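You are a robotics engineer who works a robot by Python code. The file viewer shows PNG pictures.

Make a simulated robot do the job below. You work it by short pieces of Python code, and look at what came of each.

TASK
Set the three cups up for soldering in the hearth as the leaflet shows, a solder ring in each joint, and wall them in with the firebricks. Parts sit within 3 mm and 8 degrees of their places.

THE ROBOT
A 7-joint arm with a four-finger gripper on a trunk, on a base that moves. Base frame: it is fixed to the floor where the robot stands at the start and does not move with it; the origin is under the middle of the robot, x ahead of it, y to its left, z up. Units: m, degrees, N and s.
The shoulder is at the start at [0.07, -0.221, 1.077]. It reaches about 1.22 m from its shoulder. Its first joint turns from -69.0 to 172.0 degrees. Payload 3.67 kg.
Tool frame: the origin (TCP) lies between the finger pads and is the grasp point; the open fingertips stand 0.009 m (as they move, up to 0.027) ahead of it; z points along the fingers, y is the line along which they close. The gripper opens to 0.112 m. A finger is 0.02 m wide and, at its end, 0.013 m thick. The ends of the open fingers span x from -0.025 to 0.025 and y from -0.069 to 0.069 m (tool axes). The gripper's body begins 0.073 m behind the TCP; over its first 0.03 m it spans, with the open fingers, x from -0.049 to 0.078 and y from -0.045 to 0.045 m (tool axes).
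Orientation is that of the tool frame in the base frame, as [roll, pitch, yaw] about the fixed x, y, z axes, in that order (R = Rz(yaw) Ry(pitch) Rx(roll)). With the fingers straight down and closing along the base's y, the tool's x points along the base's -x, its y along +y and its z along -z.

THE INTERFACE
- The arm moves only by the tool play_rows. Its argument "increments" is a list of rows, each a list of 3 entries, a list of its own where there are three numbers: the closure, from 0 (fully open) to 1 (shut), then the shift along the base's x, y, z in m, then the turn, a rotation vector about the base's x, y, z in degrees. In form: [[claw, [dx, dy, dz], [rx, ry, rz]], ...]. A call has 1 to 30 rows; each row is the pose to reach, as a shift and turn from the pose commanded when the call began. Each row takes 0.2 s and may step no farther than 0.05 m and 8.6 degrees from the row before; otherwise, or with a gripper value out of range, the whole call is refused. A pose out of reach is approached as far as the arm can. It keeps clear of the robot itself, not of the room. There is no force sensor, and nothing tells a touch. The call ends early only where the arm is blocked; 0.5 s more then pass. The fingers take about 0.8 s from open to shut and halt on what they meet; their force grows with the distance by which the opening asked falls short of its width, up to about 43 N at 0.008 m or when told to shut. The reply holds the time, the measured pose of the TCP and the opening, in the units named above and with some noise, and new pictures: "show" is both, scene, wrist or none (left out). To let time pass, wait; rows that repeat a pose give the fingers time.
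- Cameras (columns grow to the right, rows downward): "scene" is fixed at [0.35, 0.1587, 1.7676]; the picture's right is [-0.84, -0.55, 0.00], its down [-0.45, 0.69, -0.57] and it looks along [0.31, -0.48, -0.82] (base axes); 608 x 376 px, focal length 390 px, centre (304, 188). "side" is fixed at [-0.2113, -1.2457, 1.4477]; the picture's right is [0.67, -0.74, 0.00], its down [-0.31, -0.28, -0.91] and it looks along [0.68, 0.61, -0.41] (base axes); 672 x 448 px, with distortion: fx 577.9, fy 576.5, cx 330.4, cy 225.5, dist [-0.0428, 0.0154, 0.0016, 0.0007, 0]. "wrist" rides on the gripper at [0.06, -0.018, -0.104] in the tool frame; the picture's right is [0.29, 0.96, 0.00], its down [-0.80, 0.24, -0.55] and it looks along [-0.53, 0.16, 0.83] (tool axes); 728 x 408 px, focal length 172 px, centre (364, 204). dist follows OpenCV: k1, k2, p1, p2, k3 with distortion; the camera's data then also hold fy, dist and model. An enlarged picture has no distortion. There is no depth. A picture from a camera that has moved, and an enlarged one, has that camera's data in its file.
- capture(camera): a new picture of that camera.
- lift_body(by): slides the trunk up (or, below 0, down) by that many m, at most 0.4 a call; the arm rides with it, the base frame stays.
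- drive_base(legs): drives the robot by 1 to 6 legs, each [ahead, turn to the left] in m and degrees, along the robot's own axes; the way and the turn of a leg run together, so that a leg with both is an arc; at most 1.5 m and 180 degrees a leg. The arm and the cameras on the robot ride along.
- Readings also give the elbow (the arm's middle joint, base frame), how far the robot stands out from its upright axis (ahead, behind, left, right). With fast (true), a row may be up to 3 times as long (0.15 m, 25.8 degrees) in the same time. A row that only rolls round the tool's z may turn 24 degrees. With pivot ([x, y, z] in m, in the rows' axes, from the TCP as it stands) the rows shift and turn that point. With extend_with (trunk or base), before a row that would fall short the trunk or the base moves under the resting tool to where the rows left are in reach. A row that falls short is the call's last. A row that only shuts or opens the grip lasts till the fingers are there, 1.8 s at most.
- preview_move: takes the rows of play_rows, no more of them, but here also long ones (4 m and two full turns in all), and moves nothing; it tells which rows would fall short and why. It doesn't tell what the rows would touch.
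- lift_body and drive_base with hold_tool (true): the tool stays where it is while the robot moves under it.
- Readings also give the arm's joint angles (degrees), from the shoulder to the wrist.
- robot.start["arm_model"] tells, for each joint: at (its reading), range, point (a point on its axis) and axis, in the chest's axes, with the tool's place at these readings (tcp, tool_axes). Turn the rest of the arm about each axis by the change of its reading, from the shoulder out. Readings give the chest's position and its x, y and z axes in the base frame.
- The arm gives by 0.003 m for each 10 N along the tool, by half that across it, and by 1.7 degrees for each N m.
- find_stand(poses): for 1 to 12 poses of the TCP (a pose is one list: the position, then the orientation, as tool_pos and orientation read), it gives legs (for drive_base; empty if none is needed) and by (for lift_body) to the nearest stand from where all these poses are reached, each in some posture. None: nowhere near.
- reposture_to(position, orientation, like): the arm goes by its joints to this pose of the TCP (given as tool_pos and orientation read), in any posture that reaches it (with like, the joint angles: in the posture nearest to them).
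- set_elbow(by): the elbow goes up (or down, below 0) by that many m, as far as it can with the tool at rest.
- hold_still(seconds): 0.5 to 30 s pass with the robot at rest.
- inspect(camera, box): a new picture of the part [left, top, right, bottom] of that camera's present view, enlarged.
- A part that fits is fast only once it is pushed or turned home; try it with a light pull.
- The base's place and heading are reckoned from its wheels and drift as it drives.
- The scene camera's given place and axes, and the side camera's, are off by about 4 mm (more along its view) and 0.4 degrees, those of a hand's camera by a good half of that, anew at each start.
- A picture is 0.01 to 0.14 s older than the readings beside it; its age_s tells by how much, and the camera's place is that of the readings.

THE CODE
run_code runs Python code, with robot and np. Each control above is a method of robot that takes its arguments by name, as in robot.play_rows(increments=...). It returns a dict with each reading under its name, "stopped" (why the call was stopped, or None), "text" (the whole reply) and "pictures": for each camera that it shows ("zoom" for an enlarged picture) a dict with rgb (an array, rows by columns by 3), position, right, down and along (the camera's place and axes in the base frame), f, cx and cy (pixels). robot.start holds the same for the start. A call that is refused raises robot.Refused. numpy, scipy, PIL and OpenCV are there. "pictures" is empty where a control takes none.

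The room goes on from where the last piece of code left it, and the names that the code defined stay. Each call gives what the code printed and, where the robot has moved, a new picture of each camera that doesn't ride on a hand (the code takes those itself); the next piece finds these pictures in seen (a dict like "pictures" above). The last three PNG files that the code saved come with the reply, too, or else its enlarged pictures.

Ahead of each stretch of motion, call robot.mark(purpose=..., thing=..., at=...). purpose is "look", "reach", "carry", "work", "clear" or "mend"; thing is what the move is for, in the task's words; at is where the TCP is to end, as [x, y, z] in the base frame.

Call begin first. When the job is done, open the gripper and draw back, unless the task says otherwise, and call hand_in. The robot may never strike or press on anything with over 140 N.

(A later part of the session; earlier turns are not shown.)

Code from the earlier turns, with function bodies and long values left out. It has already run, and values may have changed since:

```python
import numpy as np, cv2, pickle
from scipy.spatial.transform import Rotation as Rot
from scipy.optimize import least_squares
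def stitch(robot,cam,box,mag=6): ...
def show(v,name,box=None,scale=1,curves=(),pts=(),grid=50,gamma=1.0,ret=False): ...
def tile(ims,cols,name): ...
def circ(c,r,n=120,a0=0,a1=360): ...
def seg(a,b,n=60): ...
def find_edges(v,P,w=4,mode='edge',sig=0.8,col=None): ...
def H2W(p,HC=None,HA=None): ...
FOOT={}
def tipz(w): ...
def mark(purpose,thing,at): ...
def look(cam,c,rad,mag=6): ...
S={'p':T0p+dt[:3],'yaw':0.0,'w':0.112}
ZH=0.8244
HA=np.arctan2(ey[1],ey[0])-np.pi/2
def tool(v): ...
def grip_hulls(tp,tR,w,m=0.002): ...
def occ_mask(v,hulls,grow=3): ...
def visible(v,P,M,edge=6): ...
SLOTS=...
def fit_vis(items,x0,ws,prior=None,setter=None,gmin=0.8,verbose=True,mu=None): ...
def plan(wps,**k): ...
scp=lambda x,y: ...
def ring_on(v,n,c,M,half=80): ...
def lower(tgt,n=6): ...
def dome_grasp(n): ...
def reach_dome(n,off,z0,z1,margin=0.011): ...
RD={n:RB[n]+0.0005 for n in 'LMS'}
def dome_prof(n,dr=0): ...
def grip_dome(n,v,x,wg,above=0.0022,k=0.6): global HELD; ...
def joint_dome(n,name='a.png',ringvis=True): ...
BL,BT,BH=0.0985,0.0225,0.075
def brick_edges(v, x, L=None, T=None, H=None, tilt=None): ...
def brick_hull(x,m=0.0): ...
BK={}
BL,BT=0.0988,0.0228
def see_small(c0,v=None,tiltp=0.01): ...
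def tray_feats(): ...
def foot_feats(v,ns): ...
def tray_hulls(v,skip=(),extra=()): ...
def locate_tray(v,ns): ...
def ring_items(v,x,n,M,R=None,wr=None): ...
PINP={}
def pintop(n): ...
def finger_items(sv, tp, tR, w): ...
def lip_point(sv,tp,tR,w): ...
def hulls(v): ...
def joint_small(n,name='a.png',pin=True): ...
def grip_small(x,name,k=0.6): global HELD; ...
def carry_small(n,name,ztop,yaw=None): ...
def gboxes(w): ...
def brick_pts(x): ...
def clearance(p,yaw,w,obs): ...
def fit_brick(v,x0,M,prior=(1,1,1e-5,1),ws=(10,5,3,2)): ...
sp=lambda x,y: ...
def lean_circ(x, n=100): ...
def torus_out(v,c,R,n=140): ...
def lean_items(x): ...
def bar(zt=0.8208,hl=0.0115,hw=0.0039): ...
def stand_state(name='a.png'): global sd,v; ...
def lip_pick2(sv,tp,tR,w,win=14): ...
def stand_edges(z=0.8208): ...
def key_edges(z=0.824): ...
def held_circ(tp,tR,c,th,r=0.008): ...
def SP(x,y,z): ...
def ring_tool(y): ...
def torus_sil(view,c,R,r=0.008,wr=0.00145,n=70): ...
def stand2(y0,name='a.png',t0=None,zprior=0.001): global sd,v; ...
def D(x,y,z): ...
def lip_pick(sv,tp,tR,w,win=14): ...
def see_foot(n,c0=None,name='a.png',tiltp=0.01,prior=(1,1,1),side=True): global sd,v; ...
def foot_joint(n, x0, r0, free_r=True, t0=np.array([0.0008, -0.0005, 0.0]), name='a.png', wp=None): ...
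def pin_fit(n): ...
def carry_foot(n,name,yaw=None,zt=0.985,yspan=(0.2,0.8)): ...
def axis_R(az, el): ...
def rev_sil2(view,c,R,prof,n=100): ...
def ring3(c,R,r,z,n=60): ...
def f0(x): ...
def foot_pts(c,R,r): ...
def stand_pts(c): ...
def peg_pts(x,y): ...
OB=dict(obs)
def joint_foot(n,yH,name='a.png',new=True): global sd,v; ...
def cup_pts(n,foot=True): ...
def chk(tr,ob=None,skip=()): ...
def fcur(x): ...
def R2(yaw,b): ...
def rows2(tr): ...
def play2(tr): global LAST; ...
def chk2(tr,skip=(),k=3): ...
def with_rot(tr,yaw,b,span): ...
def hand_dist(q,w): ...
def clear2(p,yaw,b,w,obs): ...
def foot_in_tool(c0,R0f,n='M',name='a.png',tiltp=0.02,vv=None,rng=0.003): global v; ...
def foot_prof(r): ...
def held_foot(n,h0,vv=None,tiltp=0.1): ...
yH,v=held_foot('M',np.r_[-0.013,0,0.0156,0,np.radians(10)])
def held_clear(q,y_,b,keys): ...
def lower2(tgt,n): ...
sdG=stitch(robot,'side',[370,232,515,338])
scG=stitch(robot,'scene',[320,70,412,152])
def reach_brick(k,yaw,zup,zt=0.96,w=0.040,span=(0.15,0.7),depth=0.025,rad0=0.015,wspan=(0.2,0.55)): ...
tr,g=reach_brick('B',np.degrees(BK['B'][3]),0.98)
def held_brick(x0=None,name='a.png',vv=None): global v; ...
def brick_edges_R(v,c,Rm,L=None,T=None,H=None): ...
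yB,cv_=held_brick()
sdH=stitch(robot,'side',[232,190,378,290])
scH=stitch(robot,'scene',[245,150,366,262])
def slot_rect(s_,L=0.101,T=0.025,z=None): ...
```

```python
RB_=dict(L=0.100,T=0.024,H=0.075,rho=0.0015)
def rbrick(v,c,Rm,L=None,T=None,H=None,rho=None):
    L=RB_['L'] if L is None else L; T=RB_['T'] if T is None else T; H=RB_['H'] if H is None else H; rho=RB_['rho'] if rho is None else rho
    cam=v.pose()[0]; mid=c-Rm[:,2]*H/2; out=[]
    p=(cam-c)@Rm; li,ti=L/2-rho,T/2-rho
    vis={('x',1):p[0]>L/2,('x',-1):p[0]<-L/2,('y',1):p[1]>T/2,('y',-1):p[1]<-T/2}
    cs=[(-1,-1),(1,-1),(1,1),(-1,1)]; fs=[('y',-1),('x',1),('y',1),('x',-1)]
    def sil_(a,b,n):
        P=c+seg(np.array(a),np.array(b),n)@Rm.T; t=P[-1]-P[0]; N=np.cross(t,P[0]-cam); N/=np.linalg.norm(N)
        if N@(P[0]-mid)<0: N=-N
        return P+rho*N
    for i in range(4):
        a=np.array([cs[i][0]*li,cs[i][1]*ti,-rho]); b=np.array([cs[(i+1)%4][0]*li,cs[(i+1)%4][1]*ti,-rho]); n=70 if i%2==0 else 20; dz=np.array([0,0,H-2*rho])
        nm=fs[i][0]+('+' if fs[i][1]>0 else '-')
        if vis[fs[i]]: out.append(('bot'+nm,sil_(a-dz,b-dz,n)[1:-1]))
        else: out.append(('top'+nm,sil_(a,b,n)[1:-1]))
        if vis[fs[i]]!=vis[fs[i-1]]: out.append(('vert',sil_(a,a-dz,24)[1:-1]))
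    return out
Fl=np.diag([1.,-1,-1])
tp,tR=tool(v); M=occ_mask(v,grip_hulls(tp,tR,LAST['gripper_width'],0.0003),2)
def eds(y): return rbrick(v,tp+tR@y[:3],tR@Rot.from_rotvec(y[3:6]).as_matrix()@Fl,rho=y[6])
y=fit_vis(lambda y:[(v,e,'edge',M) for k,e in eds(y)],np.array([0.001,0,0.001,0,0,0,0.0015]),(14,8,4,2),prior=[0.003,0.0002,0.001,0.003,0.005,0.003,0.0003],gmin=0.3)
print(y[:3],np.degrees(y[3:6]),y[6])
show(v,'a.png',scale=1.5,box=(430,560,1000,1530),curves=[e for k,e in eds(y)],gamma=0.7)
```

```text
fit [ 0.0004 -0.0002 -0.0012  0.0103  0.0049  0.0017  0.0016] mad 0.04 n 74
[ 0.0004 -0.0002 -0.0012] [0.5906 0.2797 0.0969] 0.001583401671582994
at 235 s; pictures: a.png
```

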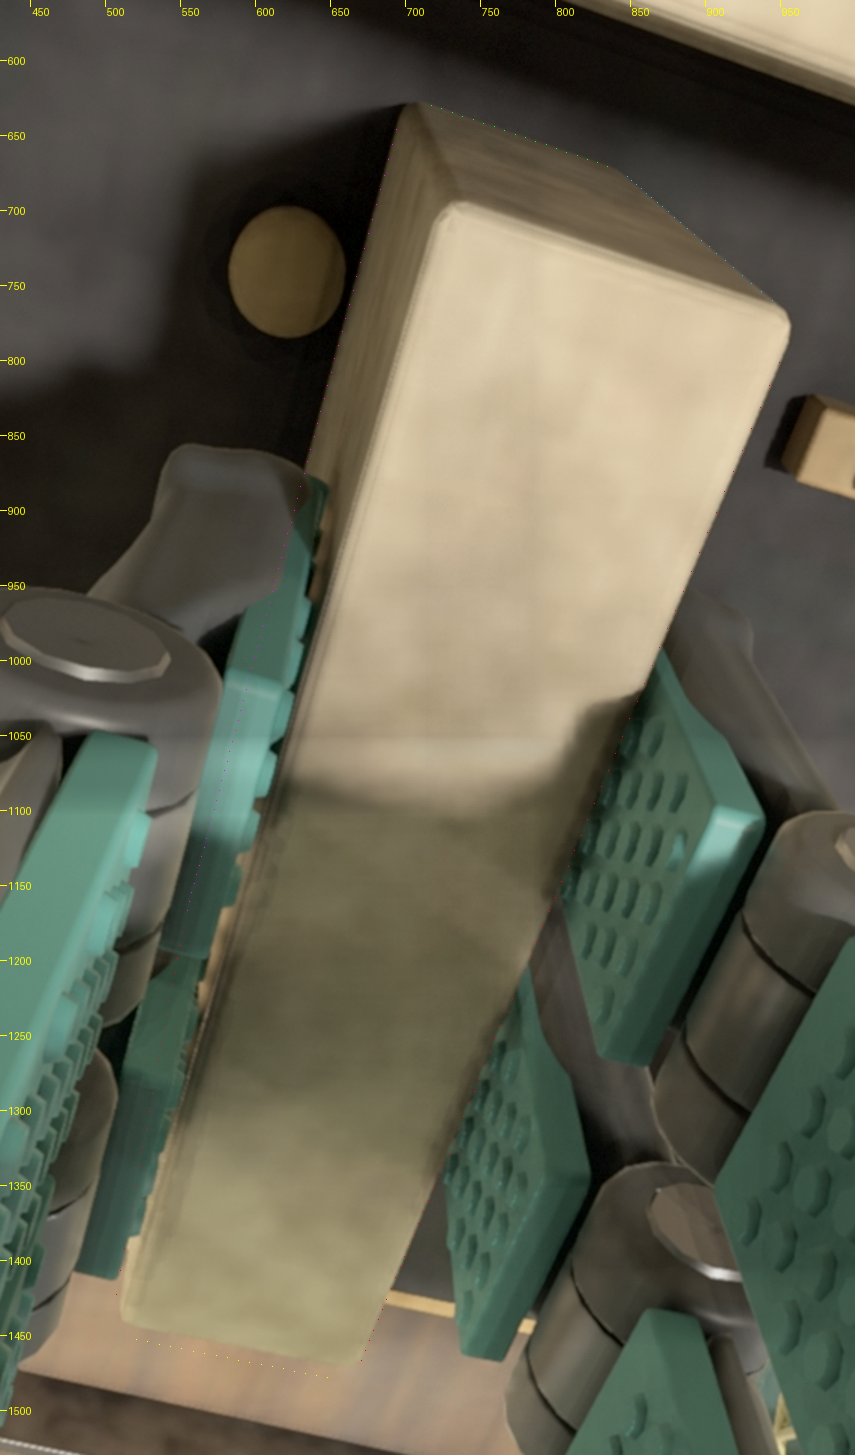

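```python
from scipy.spatial import cKDTree
yB=np.r_[0.0,0,0.0005,0,0,0]
def slot_c(s_): return np.r_[H2W(np.array([SLOTS[s_][0],SLOTS[s_][1],0]))[:2],ZH]
def slot_yaw(s_): return np.degrees(HA)+SLOTS[s_][2]
def box_dist(P_,c,R,h):
    d=np.abs((P_-c)@R)-h; return np.where((d<0).all(-1),d.max(-1),np.linalg.norm(np.maximum(d,0),axis=-1))
def chkB(tr,hb,skip,show_=True):
    worst=1e9
    for q,y_,b,w_ in tr:
        R=R2(y_,b); cl=clear2(q,y_,b,0.024,{k:OB[k] for k in OB if k not in skip}); ks=sorted(cl,key=cl.get)[:1]
        bc={k:round(float(box_dist(OB[k],q+R@(hb[:3]+[0,0,0.0375]),R,np.array([0.05,0.012,0.0375])).min())*1000,1) for k in OB if k not in skip and k not in ('rim','peg','st1','st2','st3')}; kb=sorted(bc,key=bc.get)[:2]
        if show_: print(q.round(4),round(y_,1),[(k,cl[k]) for k in ks],'brick:',[(k,bc[k]) for k in kb])
def carry_brick(s_,vias,hb,zt=0.985,off=np.array([0.0003,0.0003,0.001]),yaw=None,span=(0.2,0.75),gap=0.004,rad=None):
    yw=slot_yaw(s_) if yaw is None else yaw
    tgt=slot_c(s_)+[0,0,gap+0.075]-R2(yw,0)@hb[:3]-off
    wps=[np.r_[S['p'][:2],zt]]+[np.r_[a,zt] for a in vias]+[np.r_[tgt[:2],zt-0.005],tgt]
    tr=plan(wps,rad=rad or [0.018]+[0.07]*len(vias)+[0.025],v0=0.006,v1=0.002)
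    return with_rot(tr,yw,0.0,span),tgt
tr,tgt=carry_brick('bL',[(0.722,-0.53)],yB)
chkB(tr,yB,('B',))
print(robot.preview_move(increments=rows2(tr[:30]))['text'][:300],len(tr))
```

```text
[ 0.6393 -0.6788  0.892 ] 83.7 [('E', 37.1)] brick: [('E', 12.2), ('A', 40.4)]
[ 0.6393 -0.6788  0.9015] 83.7 [('E', 37.1)] brick: [('E', 12.2), ('A', 40.4)]
[ 0.6393 -0.6788  0.9169] 83.7 [('E', 37.2)] brick: [('E', 12.2), ('A', 40.4)]
[ 0.6393 -0.6788  0.9384] 83.7 [('E', 44.2)] brick: [('E', 12.2), ('A', 40.4)]
[ 0.6393 -0.6788  0.9657] 83.7 [('E', 63.5)] brick: [('E', 12.4), ('A', 40.5)]
[ 0.6495 -0.6605  0.985 ] 83.7 [('A', 75.9)] brick: [('A', 35.3), ('E', 38.1)]
[ 0.6685 -0.6262  0.985 ] 83.6 [('A', 70.7)] brick: [('A', 25.1), ('C', 38.5)]
[ 0.6885 -0.5903  0.985 ] 83.6 [('A', 70.7)] brick: [('A', 21.6), ('C', 49.4)]
[ 0.7052 -0.5551  0.9849] 83.5 [('A', 72.7)] brick: [('A', 21.4), ('cS', 70.4)]
[ 0.7169 -0.5199  0.9846] 83.4 [('cS', 71.3)] brick: [('A', 35.3), ('cS', 56.7)]
[ 0.724  -0.4856  0.9841] 83.3 [('cS', 59.6)] brick: [('cS', 55.2), ('A', 66.5)]
[ 0.7273 -0.4526  0.9836] 83.2 [('cS', 57.4)] brick: [('cS', 54.7), ('cM', 55.6)]
[ 0.7294 -0.4216  0.983 ] 83.1 [('cM', 51.3)] brick: [('cM', 47.7), ('cS', 53.1)]
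[ 0.7314 -0.3926  0.9824] 83.0 [('cM', 45.4)] brick: [('cM', 46.1), ('cS', 51.6)]
[ 0.7333 -0.3655  0.9819] 82.9 [('cM', 44.0)] brick: [('cL', 43.0), ('cM', 44.6)]
[ 0.735  -0.3404  0.9815] 82.8 [('cL', 40.0)] brick: [('cL', 35.8), ('cM', 43.1)]
[ 0.7366 -0.3173  0.981 ] 82.7 [('cL', 32.8)] brick: [('cL', 34.3), ('cM', 41.7)]
[ 0.738  -0.2961  0.9806] 82.6 [('cL', 31.4)] brick: [('cL', 33.0), ('cM', 44.7)]
[ 0.7393 -0.2771  0.9792] 82.5 [('cL', 29.5)] brick: [('cL', 31.4), ('cM', 51.7)]
[ 0.7402 -0.2642  0.9687] 82.5 [('cL', 22.6)] brick: [('cL', 28.5), ('cM', 56.4)]
[ 0.7404 -0.2615  0.9539] 82.5 [('cL', 19.9)] brick: [('cL', 28.3), ('hearth', 54.0)]
[ 0.7404 -0.2615  0.9407] 82.5 [('cL', 19.9)] brick: [('cL', 28.3), ('hearth', 40.8)]
[ 0.7404 -0.2615  0.9294] 82.5 [('cL', 17.4)] brick: [('cL', 28.3), ('hearth', 29.5)]
[ 0.7404 -0.2615  0.9201] 82.5 [('cL', 13.8)] brick: [('hearth', 20.2), ('cL', 28.3)]
[ 0.7404 -0.2615  0.9129] 82.5 [('cL', 13.8)] brick: [('hearth', 13.0), ('cL', 28.3)]
[ 0.7404 -0.2615  0.9076] 82.5 [('cL', 13.8)] brick: [('hearth', 7.7), ('cL', 28.3)]
[ 0.7404 -0.2615  0.9043] 82.5 [('cL', 13.7)] brick: [('hearth', 4.4), ('cL', 28.3)]
[ 0.7404 -0.2615  0.9029] 82.5 [('cL', 13.6)] brick: [('hearth', 3.0), ('cL', 28.3)]
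every row is in reach 28
at 235 s; pictures: scene, side
```

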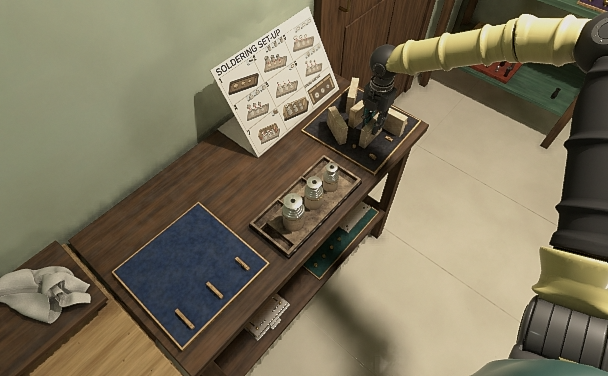

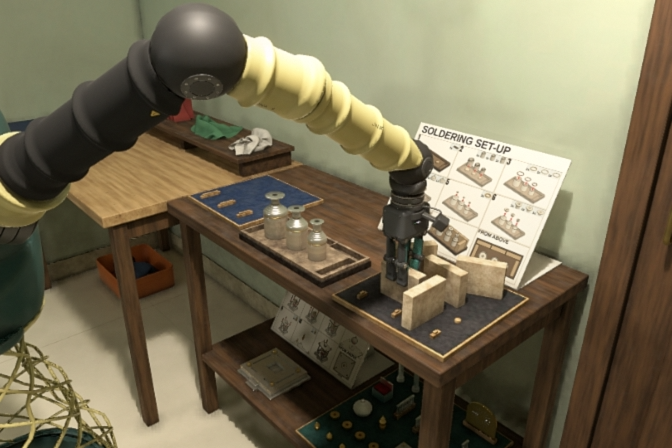

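```python
mark('carry','firebrick',tgt-[0,0,0.016])
play2(tr); OB.pop('B')
v=stitch(robot,'wrist',[270,20,470,260]); tp,tR=tool(v); v.extra=np.r_[v.R0@(S['p']+[0.0003,0.0003,0.001]-tp),0,0,0]; tp,tR=tool(v)
sc=look('scene',slot_c('bL')+[0,0,0.01],0.075)
def beds(vv,y): return [e for k,e in rbrick(vv,tp+tR@y[:3],tR@Rot.from_rotvec(y[3:6]).as_matrix()@Fl)]
sl=[e for s_ in SLOTS for e in slot_rect(s_)]
tile([show(v,None,ret=True,scale=1.2,box=(150,300,900,1100),curves=beds(v,yB)+sl,gamma=0.7),show(sc,None,ret=True,scale=2.8,curves=beds(sc,yB)+sl,gamma=0.7)],2,'a.png')
```

```text
t 241.0 rows 28 cmd [ 0.7404 -0.2615  0.9029] yaw 82.5 b 0.0 w 0.0145 | meas-cmd mm [ 0.7 -0.5  1.5] rot err [ 0.   0.2 -0.2] w 0.0238 J [141.2, 22.2, 15.5, 104.0, -38.2, -47.1, -55.3] elbow [0.4011, -0.4102, 1.432]
at 241 s; pictures: scene, side, a.png
```

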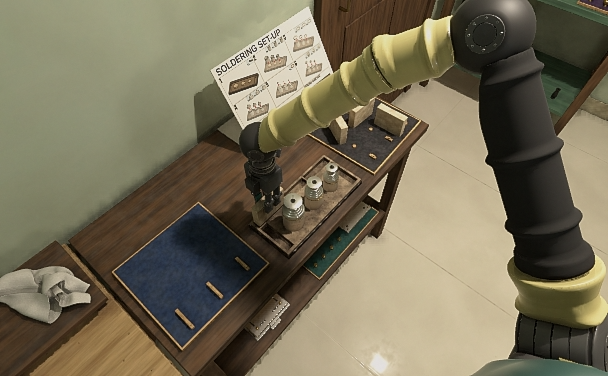

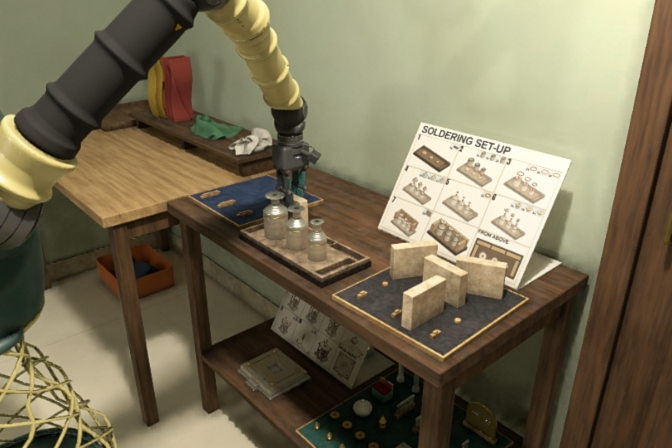

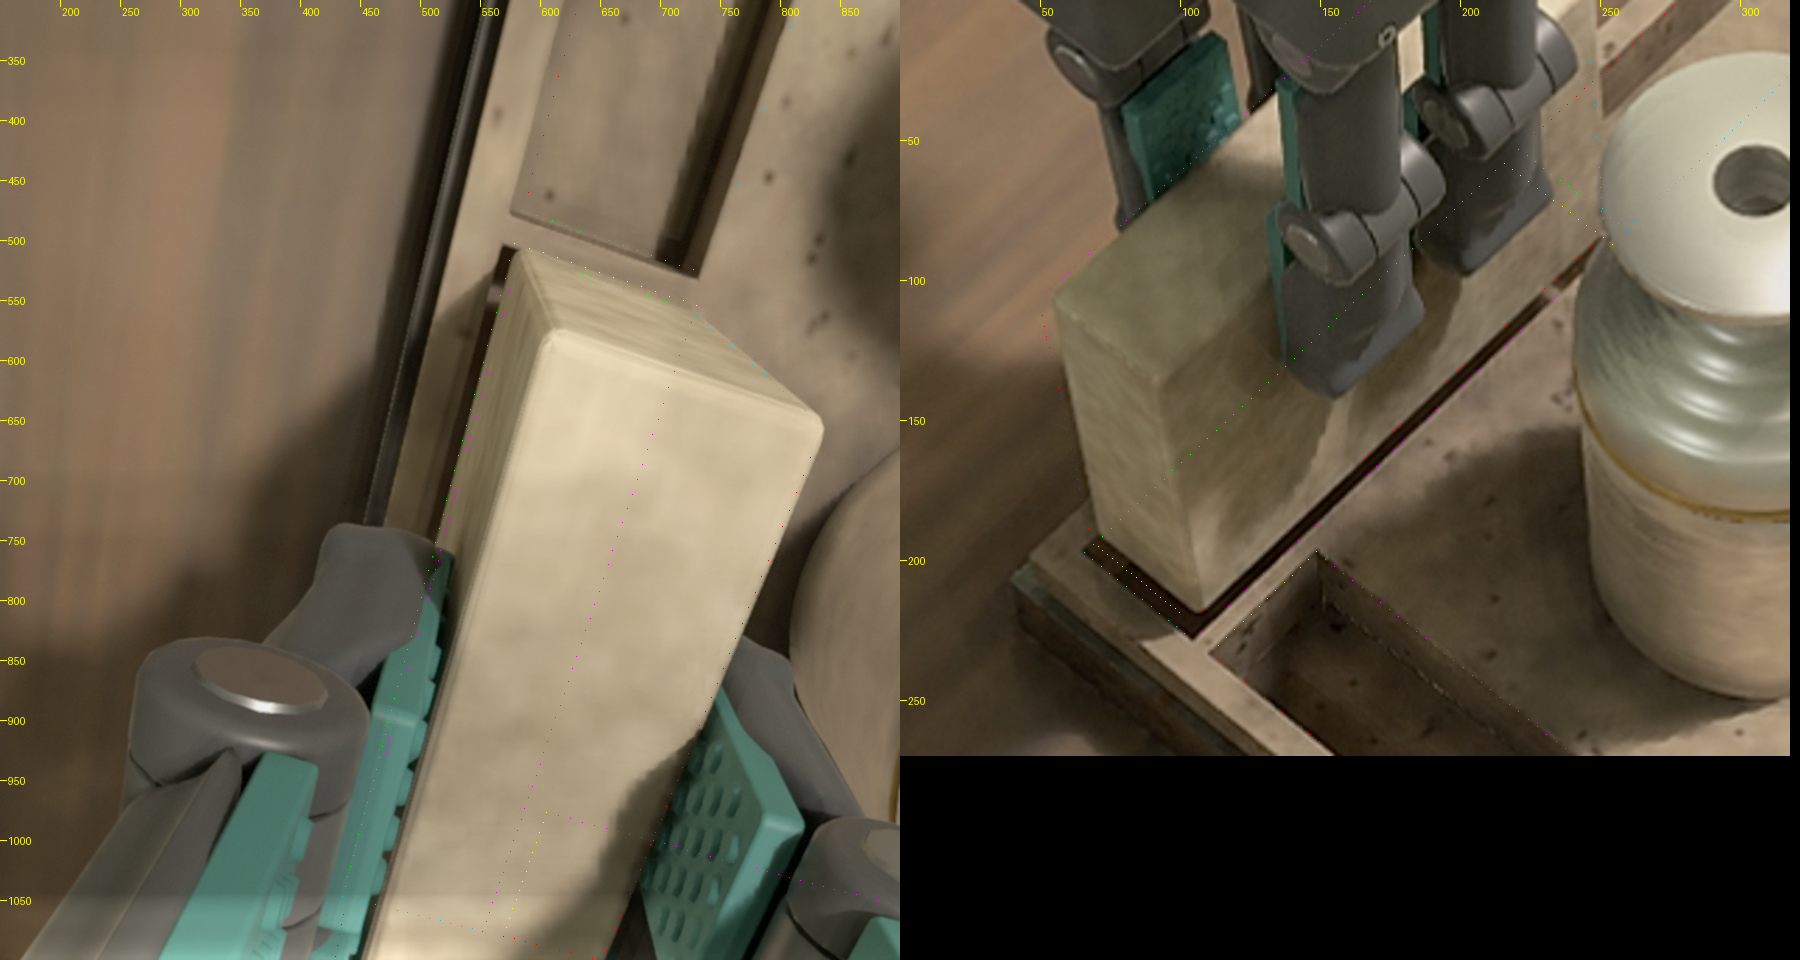

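```python
RB_['L']=0.099
SL_L,SL_T=0.1010,0.0258
def brick_hulls_R(c,R,m=0.0): return [np.array([c+R@np.array([a*(0.0495+m),b*(0.012+m),z]) for a in (-1,1) for b in (-1,1) for z in (m,-0.075-m)])]
def cup_hulls():
    H=[]
    for n in 'LMS':
        cb=PINP[n]; H+=[np.concatenate([circ(np.r_[cb[:2],ZH],RD[n]+0.001,24),circ(cb+[0,0,0.01],RD[n]+0.001,24),circ(cb+[0,0,0.026],0.012,12)]),np.concatenate([circ(cb+[0,0,0.026],0.011,12),circ(cb+[0,0,0.045],FOOT[n][3]+0.001,24),circ(cb+[0,0,0.049],FOOT[n][3]+0.001,24)])]
    return H
DONE={}
def joint_brick(s_,yB,name='a.png',cam2='scene',new=True,off=np.array([0.0003,0.0003,0.001]),box=[270,20,470,260],w0=14,vbox=(250,250,950,1000),Tfree=False):
    global v,sc
    if new: v=stitch(robot,'wrist',box); sc=look(cam2,slot_c(s_)+[0,0,0.02],0.08)
    w=LAST['gripper_width']; v.extra=np.zeros(6); tp,tR=tool(v); tb=S['p']+off-tp
    def st(x):
        v.extra=np.r_[v.R0@(tb+x[:3]),0,0,0]; return tool(v)
    def pose(x):
        tp,tR=st(x); return tp+tR@x[3:6], tR@Rot.from_rotvec(x[6:9]).as_matrix()@Fl
    x=np.r_[0,0,0,yB,0]; x0=x.copy(); x0[4]=0; x0[6]=0; x0[8]=0
    placed=[h for k in DONE for h in brick_hulls_R(*DONE[k],m=0.001)]
    for wn in (w0,8,4,2):
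        c,R=pose(x); tp,tR=tool(v); gh=grip_hulls(tp,tR,w,0.0005); oth=cup_hulls()+placed
        body=[np.array([tp+tR@np.array([a,b,z]) for a in (-0.05,0.1) for b in (-0.05,0.05) for z in (-0.07,-0.28)])]
        Mg=occ_mask(v,gh,2); Ms=Mg|occ_mask(v,oth,2)|occ_mask(v,brick_hulls_R(c,R),3)
        near=[h for h in oth if np.linalg.norm(h.mean(0)-sc.pose()[0])<np.linalg.norm(c-[0,0,0.03]-sc.pose()[0])+0.02]
        Sg=occ_mask(sc,gh+body+near,2); Ss=occ_mask(sc,gh+body+oth,2)|occ_mask(sc,brick_hulls_R(c,R),2)
        def cs(x):
            c,R=pose(x); sl=[e[2:-2] for k in SLOTS if k not in DONE for e in slot_rect(k,SL_L,SL_T+(x[9] if Tfree else 0))]
            return [(v,e,Mg,'b') for k,e in rbrick(v,c,R)]+[(v,e,Ms,'s') for e in sl]+[(sc,e,Sg,'b') for k,e in rbrick(sc,c,R)]
        C_=cs(x); E=[find_edges(a,b,(wn if k=='s' else min(wn,6)) if a is v else min(wn,5),'edge',sig=1.0) for a,b,_,k in C_]; OK=[(e[2]>0.5)&visible(a,b,m) for e,(a,b,m,_) in zip(E,C_)]
        def fr(x):
            r=np.concatenate([((a.proj(b)-e[0])*e[1]).sum(1)[ok]*(1 if a is v else 1.5) for (a,b,_,_),e,ok in zip(cs(x),E,OK)])
            return np.r_[np.sign(r)*np.sqrt(np.log1p((r/1.0)**2))*0.5,x[:3]/0.0015,(x[3:9]-x0[3:9])/np.array([.001,.0002,.001,.004,.004,.002]),x[9]/0.001]
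        x=least_squares(fr,x,x_scale=[.001]*6+[.01]*3+[.001]).x
    C_=cs(x); c,R=pose(x); tp,tR=tool(v); bot=c-R[:,2]*0.075; Rs=Rot.from_euler('z',slot_yaw(s_),degrees=True).as_matrix()
    d=slot_c(s_)-bot; ang=(np.degrees(np.arctan2(R[1,0],R[0,0]))-slot_yaw(s_)+90)%180-90
    print('slot - brick bottom mm: world',(d*1000).round(2),'along/across',((d@Rs)[:2]*1000).round(2),'yaw err %.2f'%ang,'lean along/across',np.degrees((R[:,2]@Rs)[:2]).round(2),'held',x[3:6].round(4),np.degrees(x[6:9]).round(2),'tool-cmd',((tp-S['p'])*1000).round(1),'dT',round(x[9]*1000,2))
    tile([show(v,None,ret=True,scale=1.25,box=vbox,curves=[b[ok] for (a,b,_,_),ok in zip(C_,OK) if a is v and ok.sum()],gamma=0.7),show(sc,None,ret=True,scale=900/sc.rgb.shape[1],curves=[b[ok] for (a,b,_,_),ok in zip(C_,OK) if a is sc and ok.sum()]+slot_rect(s_,SL_L,SL_T),gamma=0.7)],2,name)
    return x[3:9],d,ang,(c,R)
yB,d,ang,cR=joint_brick('bL',yB,Tfree=True)
```

```text
slot - brick bottom mm: world [ 0.8   1.23 -4.66] along/across [ 1.33 -0.64] yaw err -0.14 lean along/across [0.21 0.47] held [ 0.0002 -0.0001 -0.0007] [0.67 0.22 0.04] tool-cmd [-1.1 -0.4  0.4] dT -0.18
at 241 s; pictures: a.png
```

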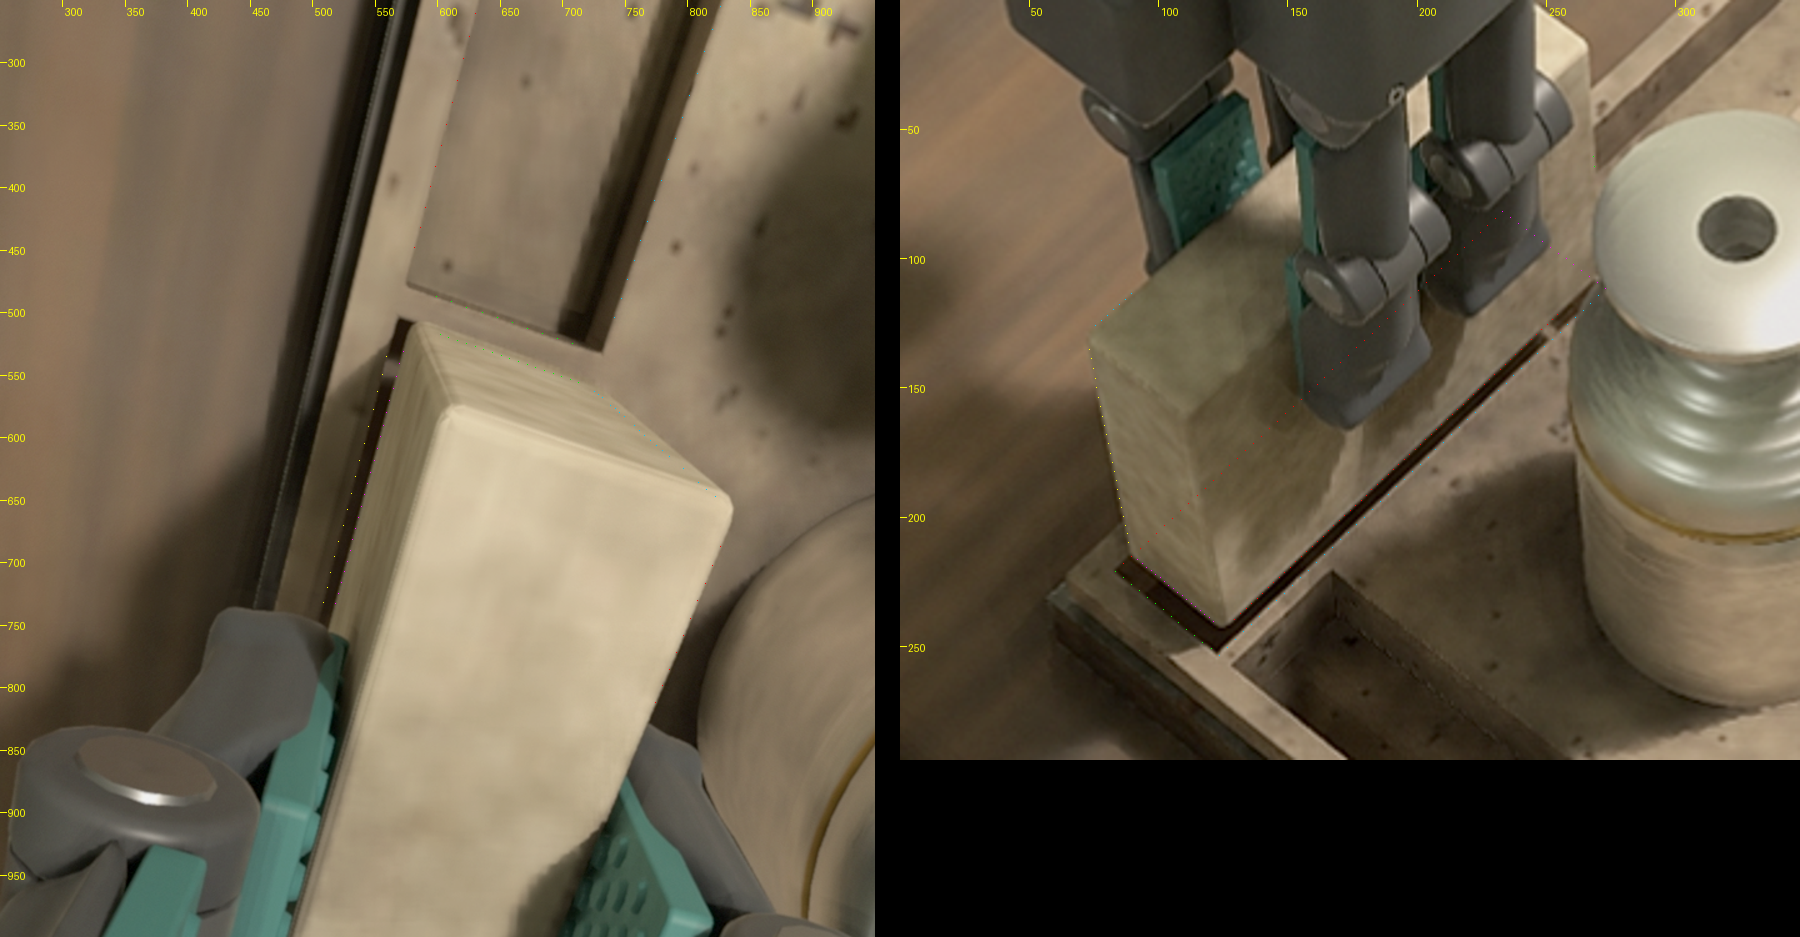

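```python
def it(x):
    return [(sdH,slot_rect('bR',SL_L,0.0256,z=ZH-x[0])[0][20:-3],'edge',np.zeros(sdH.rgb.shape[:2],bool)),(sdH,slot_rect('sR',SL_L,0.0256,z=ZH-x[0])[2][3:-15],'edge',np.zeros(sdH.rgb.shape[:2],bool))]
xd=fit_vis(it,[0.013],(5,3),gmin=0.3); print(xd)
show(sdH,'b.png',scale=3,box=(480,290,850,560),curves=[e for s_ in ('bR','sR') for e in slot_rect(s_,SL_L,0.0256,z=ZH-xd[0])+slot_rect(s_,SL_L,0.0256)],gamma=0.7)
SL_T=0.0256
tgt=S['p']+np.array([0.0008,0.0011,-0.0150])
mark('carry','firebrick',tgt)
p0=S['p'].copy(); dd=tgt-p0
play2([(p0+dd*np.array([a,a,b]),S['yaw'],0.0,S['w']) for a,b in ((0.6,0.04),(1,0.12),(1,0.22),(1,0.36),(1,0.54),(1,0.74),(1,0.91),(1,1))])
yB,d,ang,cR=joint_brick('bL',yB,off=np.array([-0.001,-0.0003,0.0005]),w0=8)
```

```text
fit [0.0155] mad 0.24 n 59
[0.0155]
t 242.8 rows 8 cmd [ 0.7412 -0.2604  0.8879] yaw 82.5 b 0.0 w 0.0145 | meas-cmd mm [ 1.8 -0.4  0.6] rot err [ 0.   0.2 -0.2] w 0.0238 J [140.0, 21.8, 15.3, 104.0, -38.5, -45.8, -55.0] elbow [0.4081, -0.4036, 1.4302]
slot - brick bottom mm: world [ 0.12 -0.45  9.72] along/across [-0.43 -0.18] yaw err -0.08 lean along/across [0.04 0.39] held [ 0.0009 -0.0002 -0.0014] [ 0.57 -0.08 -0.  ] tool-cmd [-1.2  0.7  0.3] dT 0.0
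at 243 s; pictures: scene, side, b.png, a.png
```

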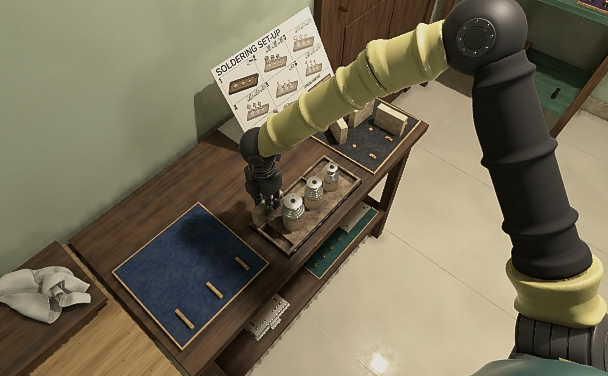

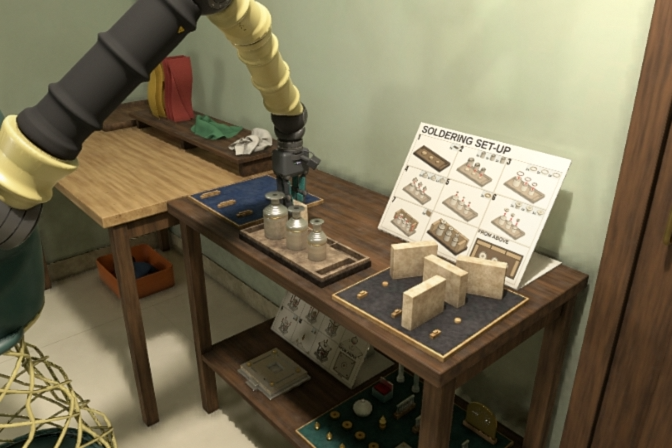

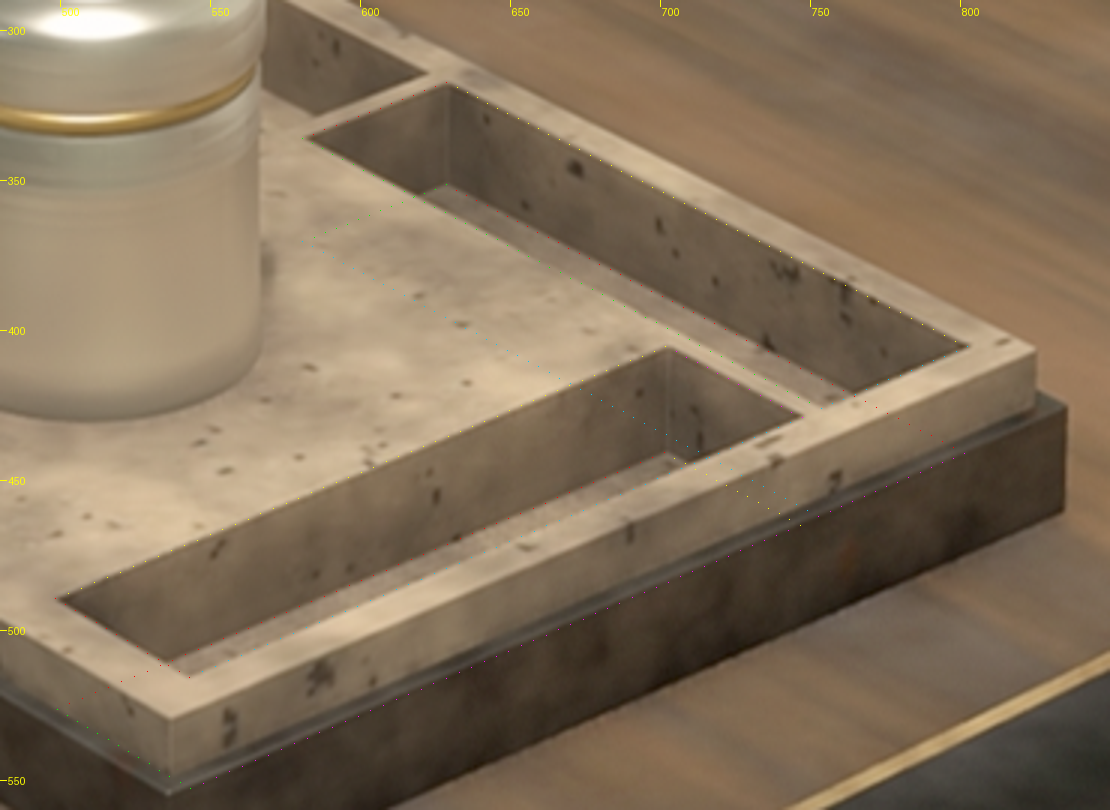

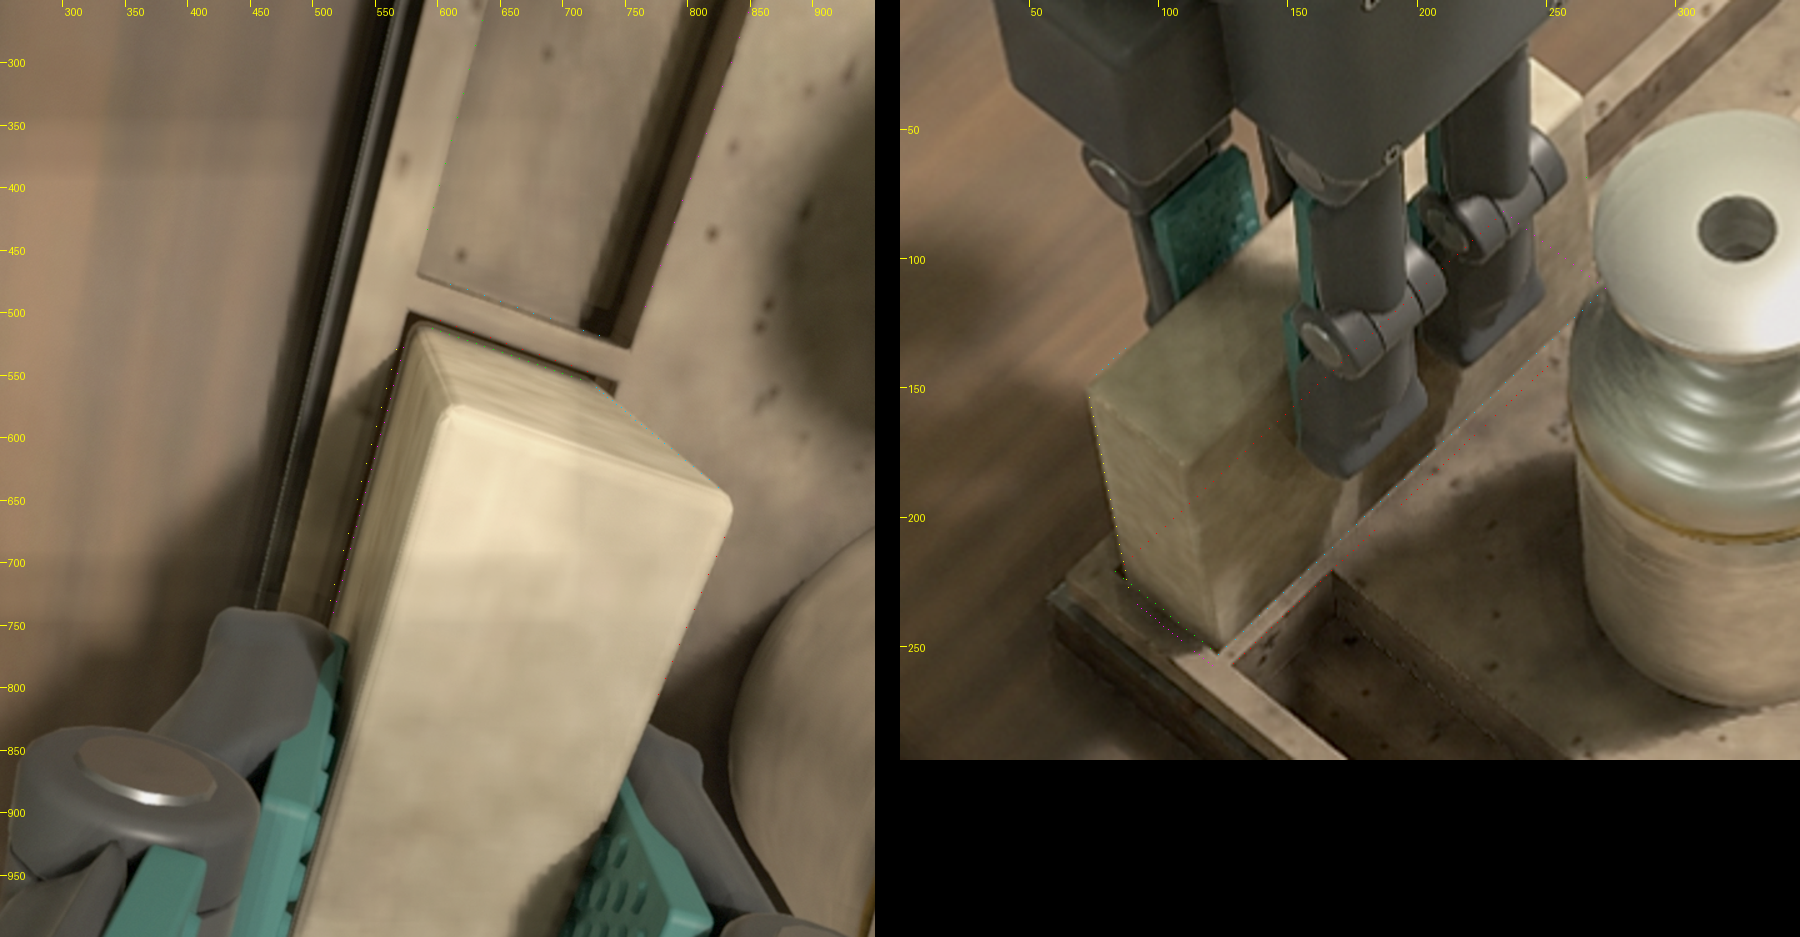

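```python
def set_brick(s_,dz,wopen=0.035):
    p0=S['p'].copy(); mark('carry','firebrick',p0-[0,0,dz])
    t_=[(p0-[0,0,dz*a],S['yaw'],0.0,S['w']) for a in ((0.35,0.8,1.0) if dz>0.002 else (1.0,))]
    play2(t_+[(t_[-1][0],S['yaw'],0.0,wopen)])
    DONE[s_]=(slot_c(s_)+[0,0,0.075-0.0155],Rot.from_euler('z',slot_yaw(s_),degrees=True).as_matrix())
    OB[s_]=brick_pts(np.r_[DONE[s_][0],np.radians(slot_yaw(s_))])
set_brick('bL',0.0054)
sc=look('scene',slot_c('bL')+[0,0,0.02],0.08)
show(sc,'a.png',scale=2.4,curves=[e for k,e in rbrick(sc,*DONE['bL'])],gamma=0.7)
tr,g=reach_brick('D',np.degrees(BK['D'][3])%180,0.95,zt=0.945,w=0.040,span=(0.3,0.75),wspan=(0.3,0.6))
chk2(tr)
print(robot.preview_move(increments=rows2(tr[:30]))['text'][:300],len(tr))
```

```text
t 243.9 rows 4 cmd [ 0.7412 -0.2604  0.8825] yaw 82.5 b 0.0 w 0.0350 | meas-cmd mm [ 0.3 -1.3  0.5] rot err [ 0.2  0.4 -0.1] w 0.0344 J [139.5, 22.0, 15.3, 103.9, -38.5, -45.4, -55.2] elbow [0.412, -0.4072, 1.4217]
[ 0.7412 -0.2604  0.8865] 82.5 0.0 0.035 [('bL', 5.7), ('cL', 8.9), ('hearth', 35.6)]
[ 0.7412 -0.2604  0.897 ] 82.5 0.0 0.035 [('bL', 5.7), ('cL', 8.9), ('hearth', 46.1)]
[ 0.7412 -0.2604  0.9141] 82.5 0.0 0.035 [('bL', 6.8), ('cL', 8.9), ('hearth', 63.3)]
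[ 0.7412 -0.2605  0.9379] 82.5 0.0 0.035 [('cL', 15.1), ('bL', 28.1), ('cM', 73.5)]
[ 0.7424 -0.2843  0.9498] 82.5 0.0 0.035 [('cL', 19.5), ('bL', 39.4), ('cM', 56.1)]
[ 0.7443 -0.3213  0.9494] 82.5 0.0 0.035 [('cL', 26.8), ('cM', 36.5), ('bL', 39.1)]
[ 0.7465 -0.3633  0.949 ] 82.5 0.0 0.035 [('cM', 37.6), ('bL', 46.6), ('cL', 52.3)]
[ 0.7486 -0.4042  0.9486] 82.5 0.0 0.035 [('cM', 45.3), ('cS', 52.7), ('bL', 76.6)]
[ 0.7506 -0.4432  0.9482] 82.5 0.0 0.035 [('cS', 56.9), ('cM', 64.4), ('hearth', 97.4)]
[ 0.7525 -0.4803  0.9479] 83.2 0.0 0.04 [('cS', 61.0), ('cM', 91.0), ('hearth', 97.2)]
[ 0.7543 -0.5156  0.9476] 84.7 0.0 0.04 [('A', 69.6), ('cS', 76.3), ('hearth', 96.8)]
[ 0.756  -0.5489  0.9472] 86.8 0.0 0.04 [('A', 43.6), ('hearth', 96.5), ('cS', 99.7)]
[ 0.7576 -0.5804  0.9469] 89.4 0.0 0.04 [('A', 32.8), ('C', 87.5), ('hearth', 99.2)]
[ 0.7591 -0.6099  0.9466] 92.3 0.0 0.04 [('A', 32.4), ('C', 60.5), ('D', 103.5)]
[ 0.7605 -0.6376  0.9464] 95.3 0.0 0.04 [('A', 32.1), ('C', 39.5), ('D', 76.9)]
[ 0.7618 -0.6634  0.9461] 98.5 0.0 0.04 [('A', 31.9), ('C', 32.1), ('D', 54.1)]
[ 0.7631 -0.6873  0.9459] 101.4 0.0 0.04 [('A', 31.6), ('C', 31.8), ('D', 37.2)]
[ 0.7642 -0.7094  0.9457] 104.2 0.0 0.04 [('D', 31.5), ('C', 31.6), ('A', 32.2)]
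[ 0.7652 -0.7295  0.9455] 106.5 0.0 0.04 [('D', 31.3), ('C', 31.4), ('A', 40.5)]
[ 0.7661 -0.7478  0.9453] 108.3 0.0 0.04 [('D', 31.1), ('C', 31.9), ('A', 52.8)]
[ 0.767  -0.764   0.9436] 109.4 0.0 0.04 [('D', 29.6), ('C', 31.4), ('A', 64.7)]
[ 0.7676 -0.7759  0.9358] 109.6 0.0 0.04 [('D', 22.8), ('C', 25.7), ('A', 72.5)]
[ 0.7678 -0.7809  0.9243] 109.6 0.0 0.04 [('D', 13.2), ('C', 18.2), ('E', 70.9)]
[ 0.7679 -0.7818  0.9137] 109.6 0.0 0.04 [('D', 8.1), ('C', 15.3), ('E', 70.3)]
[ 0.7679 -0.7818  0.9049] 109.6 0.0 0.04 [('D', 8.1), ('C', 15.3), ('tray', 66.0)]
[ 0.7679 -0.7818  0.8979] 109.6 0.0 0.04 [('D', 8.1), ('C', 15.3), ('tray', 59.1)]
[ 0.7679 -0.7818  0.8929] 109.6 0.0 0.04 [('D', 8.1), ('C', 15.3), ('tray', 54.0)]
[ 0.7679 -0.7818  0.8897] 109.6 0.0 0.04 [('D', 8.1), ('C', 15.3), ('tray', 50.9)]
[ 0.7679 -0.7818  0.8884] 109.6 0.0 0.04 [('D', 8.1), ('C', 15.3), ('tray', 49.6)]
every row is in reach 29
at 244 s; pictures: scene, side, a.png
```

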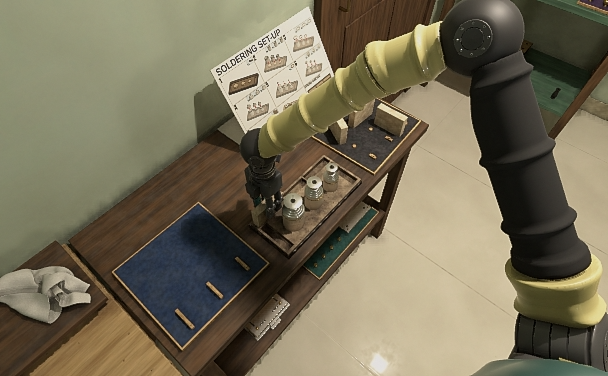

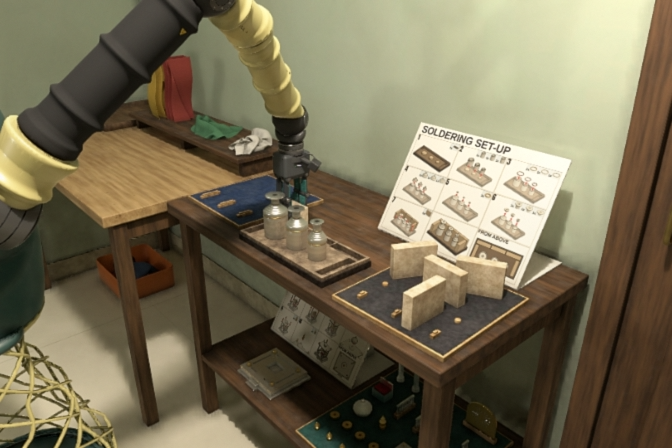

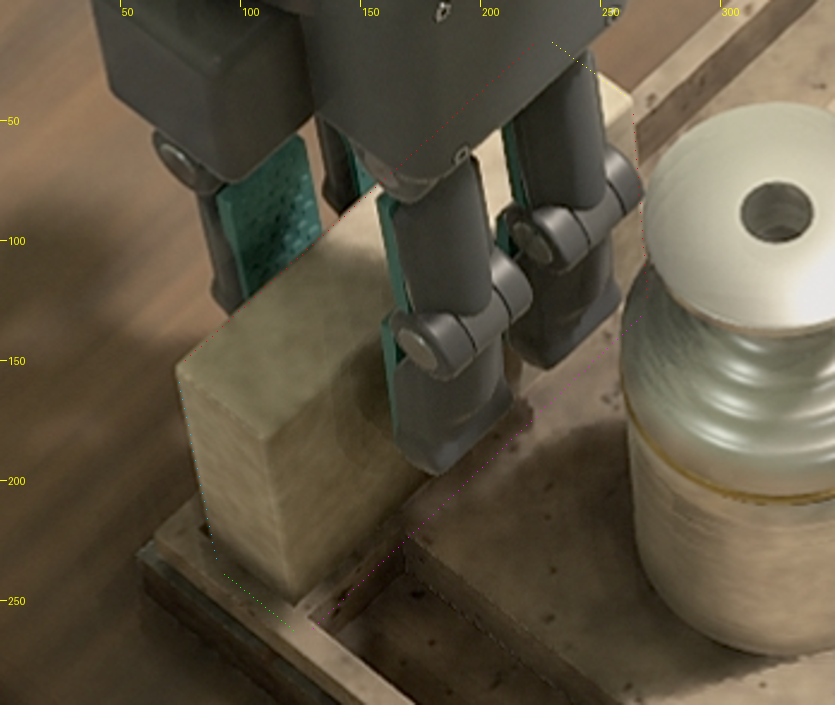

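```python
def grab_brick(k,tr,g):
    mark('reach','firebrick',g)
    play2(tr[:-1]+[(g,tr[-1][1],0.0,0.034),(g,tr[-1][1],0.0,0.0145)])
    vv=stitch(robot,'wrist',[300,80,440,260]); tp,tR=tool(vv); M=occ_mask(vv,grip_hulls(tp,tR,LAST['gripper_width'],0.0003),2)
    def eds(y): return rbrick(vv,tp+tR@y[:3],tR@Rot.from_rotvec(y[3:6]).as_matrix()@Fl)
    z0=g[2]+0.0005-0.8878-0.001
    y=fit_vis(lambda y:[(vv,e,'edge',M) for k,e in eds(y)],np.array([0.0,0,z0,0.008,0,0]),(24,14,8,4,2),prior=[0.003,0.0002,0.001,0.003,0.004,0.002],gmin=0.3,verbose=False)
    print('held',y[:3].round(4),np.degrees(y[3:]).round(2),'w',LAST['gripper_width'])
    show(vv,'a.png',scale=0.8,curves=[e for k,e in eds(y)],gamma=0.7)
    return y
yB=grab_brick('D',tr,g)
tr,tgt=carry_brick('bM',[(0.735,-0.52)],yB,off=np.array([-0.0006,-0.0003,0.0004]),span=(0.25,0.7))
chkB(tr,yB,('D',))
print(robot.preview_move(increments=rows2(tr[:30]))['text'][:300],len(tr))
```

```text
t 250.6 rows 30 cmd [ 0.7679 -0.7818  0.8884] yaw 109.6 b 0.0 w 0.0145 | meas-cmd mm [ 2.6 -3.1 -0.2] rot err [-0.  -0.2 -0.1] w 0.0243 J [130.9, 52.6, 12.9, 61.6, -46.4, -68.9, -125.5] elbow [0.3373, -0.6294, 1.2587]
held [-0.      0.0001  0.0023] [0.01 0.21 0.  ] w 0.0243
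[ 0.7679 -0.7818  0.8918] 109.6 [('C', 22.1)] brick: [('C', 21.4), ('A', 58.5)]
[ 0.7679 -0.7818  0.901 ] 109.6 [('C', 22.1)] brick: [('C', 21.4), ('A', 58.5)]
[ 0.7679 -0.7818  0.916 ] 109.6 [('C', 22.2)] brick: [('C', 21.4), ('A', 58.5)]
[ 0.7679 -0.7818  0.9367] 109.6 [('C', 31.5)] brick: [('C', 21.4), ('A', 58.5)]
[ 0.7679 -0.7818  0.9631] 109.6 [('C', 53.7)] brick: [('C', 21.4), ('A', 58.5)]
[ 0.7658 -0.7648  0.985 ] 109.6 [('C', 72.7)] brick: [('C', 25.4), ('A', 47.1)]
[ 0.761  -0.7271  0.985 ] 109.6 [('C', 70.9)] brick: [('C', 20.7), ('A', 23.8)]
[ 0.7561 -0.6878  0.985 ] 109.1 [('A', 70.7)] brick: [('A', 19.7), ('C', 24.6)]
[ 0.7514 -0.6504  0.985 ] 107.8 [('A', 70.7)] brick: [('A', 19.7), ('C', 29.4)]
[ 0.7469 -0.6148  0.985 ] 105.7 [('A', 70.7)] brick: [('A', 19.7), ('C', 36.5)]
[ 0.7427 -0.5812  0.985 ] 103.2 [('A', 70.7)] brick: [('A', 19.7), ('C', 61.3)]
[ 0.7392 -0.5494  0.9848] 100.2 [('A', 73.6)] brick: [('A', 23.9), ('cS', 82.2)]
[ 0.7363 -0.5195  0.9844] 97.0 [('cS', 82.4)] brick: [('A', 40.0), ('cS', 64.5)]
[ 0.7341 -0.4914  0.9839] 93.8 [('cS', 66.6)] brick: [('cS', 57.0), ('A', 61.1)]
[ 0.7325 -0.4653  0.9832] 90.7 [('cS', 59.8)] brick: [('cS', 58.0), ('cM', 61.1)]
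[ 0.7313 -0.441   0.9825] 87.8 [('cS', 58.6)] brick: [('cM', 49.4), ('cS', 57.2)]
[ 0.7302 -0.4186  0.9817] 85.4 [('cM', 49.4)] brick: [('cM', 44.7), ('cS', 54.4)]
[ 0.7293 -0.3982  0.9811] 83.7 [('cM', 43.3)] brick: [('bL', 42.7), ('cM', 42.9)]
[ 0.7284 -0.3798  0.9793] 82.6 [('cM', 40.0)] brick: [('bL', 26.8), ('cM', 39.7)]
[ 0.7278 -0.3674  0.9689] 82.5 [('cM', 31.4)] brick: [('bL', 10.8), ('cM', 34.2)]
[ 0.7277 -0.3647  0.9546] 82.5 [('cM', 25.1)] brick: [('bL', 4.9), ('cM', 32.9)]
[ 0.7277 -0.3647  0.9418] 82.5 [('cM', 24.6)] brick: [('bL', 4.9), ('cM', 32.9)]
[ 0.7277 -0.3647  0.9309] 82.5 [('cM', 24.6)] brick: [('bL', 4.9), ('hearth', 29.2)]
[ 0.7277 -0.3647  0.922 ] 82.5 [('cM', 21.7)] brick: [('bL', 4.9), ('hearth', 20.2)]
[ 0.7277 -0.3647  0.915 ] 82.5 [('cM', 19.0)] brick: [('bL', 4.9), ('hearth', 13.2)]
[ 0.7277 -0.3647  0.9098] 82.5 [('cM', 18.5)] brick: [('bL', 4.9), ('hearth', 8.1)]
[ 0.7277 -0.3647  0.9067] 82.5 [('cM', 18.5)] brick: [('hearth', 4.9), ('bL', 4.9)]
[ 0.7277 -0.3647  0.9053] 82.5 [('cM', 18.5)] brick: [('hearth', 3.6), ('bL', 4.9)]
every row is in reach 28
at 251 s; pictures: scene, side, a.png
```

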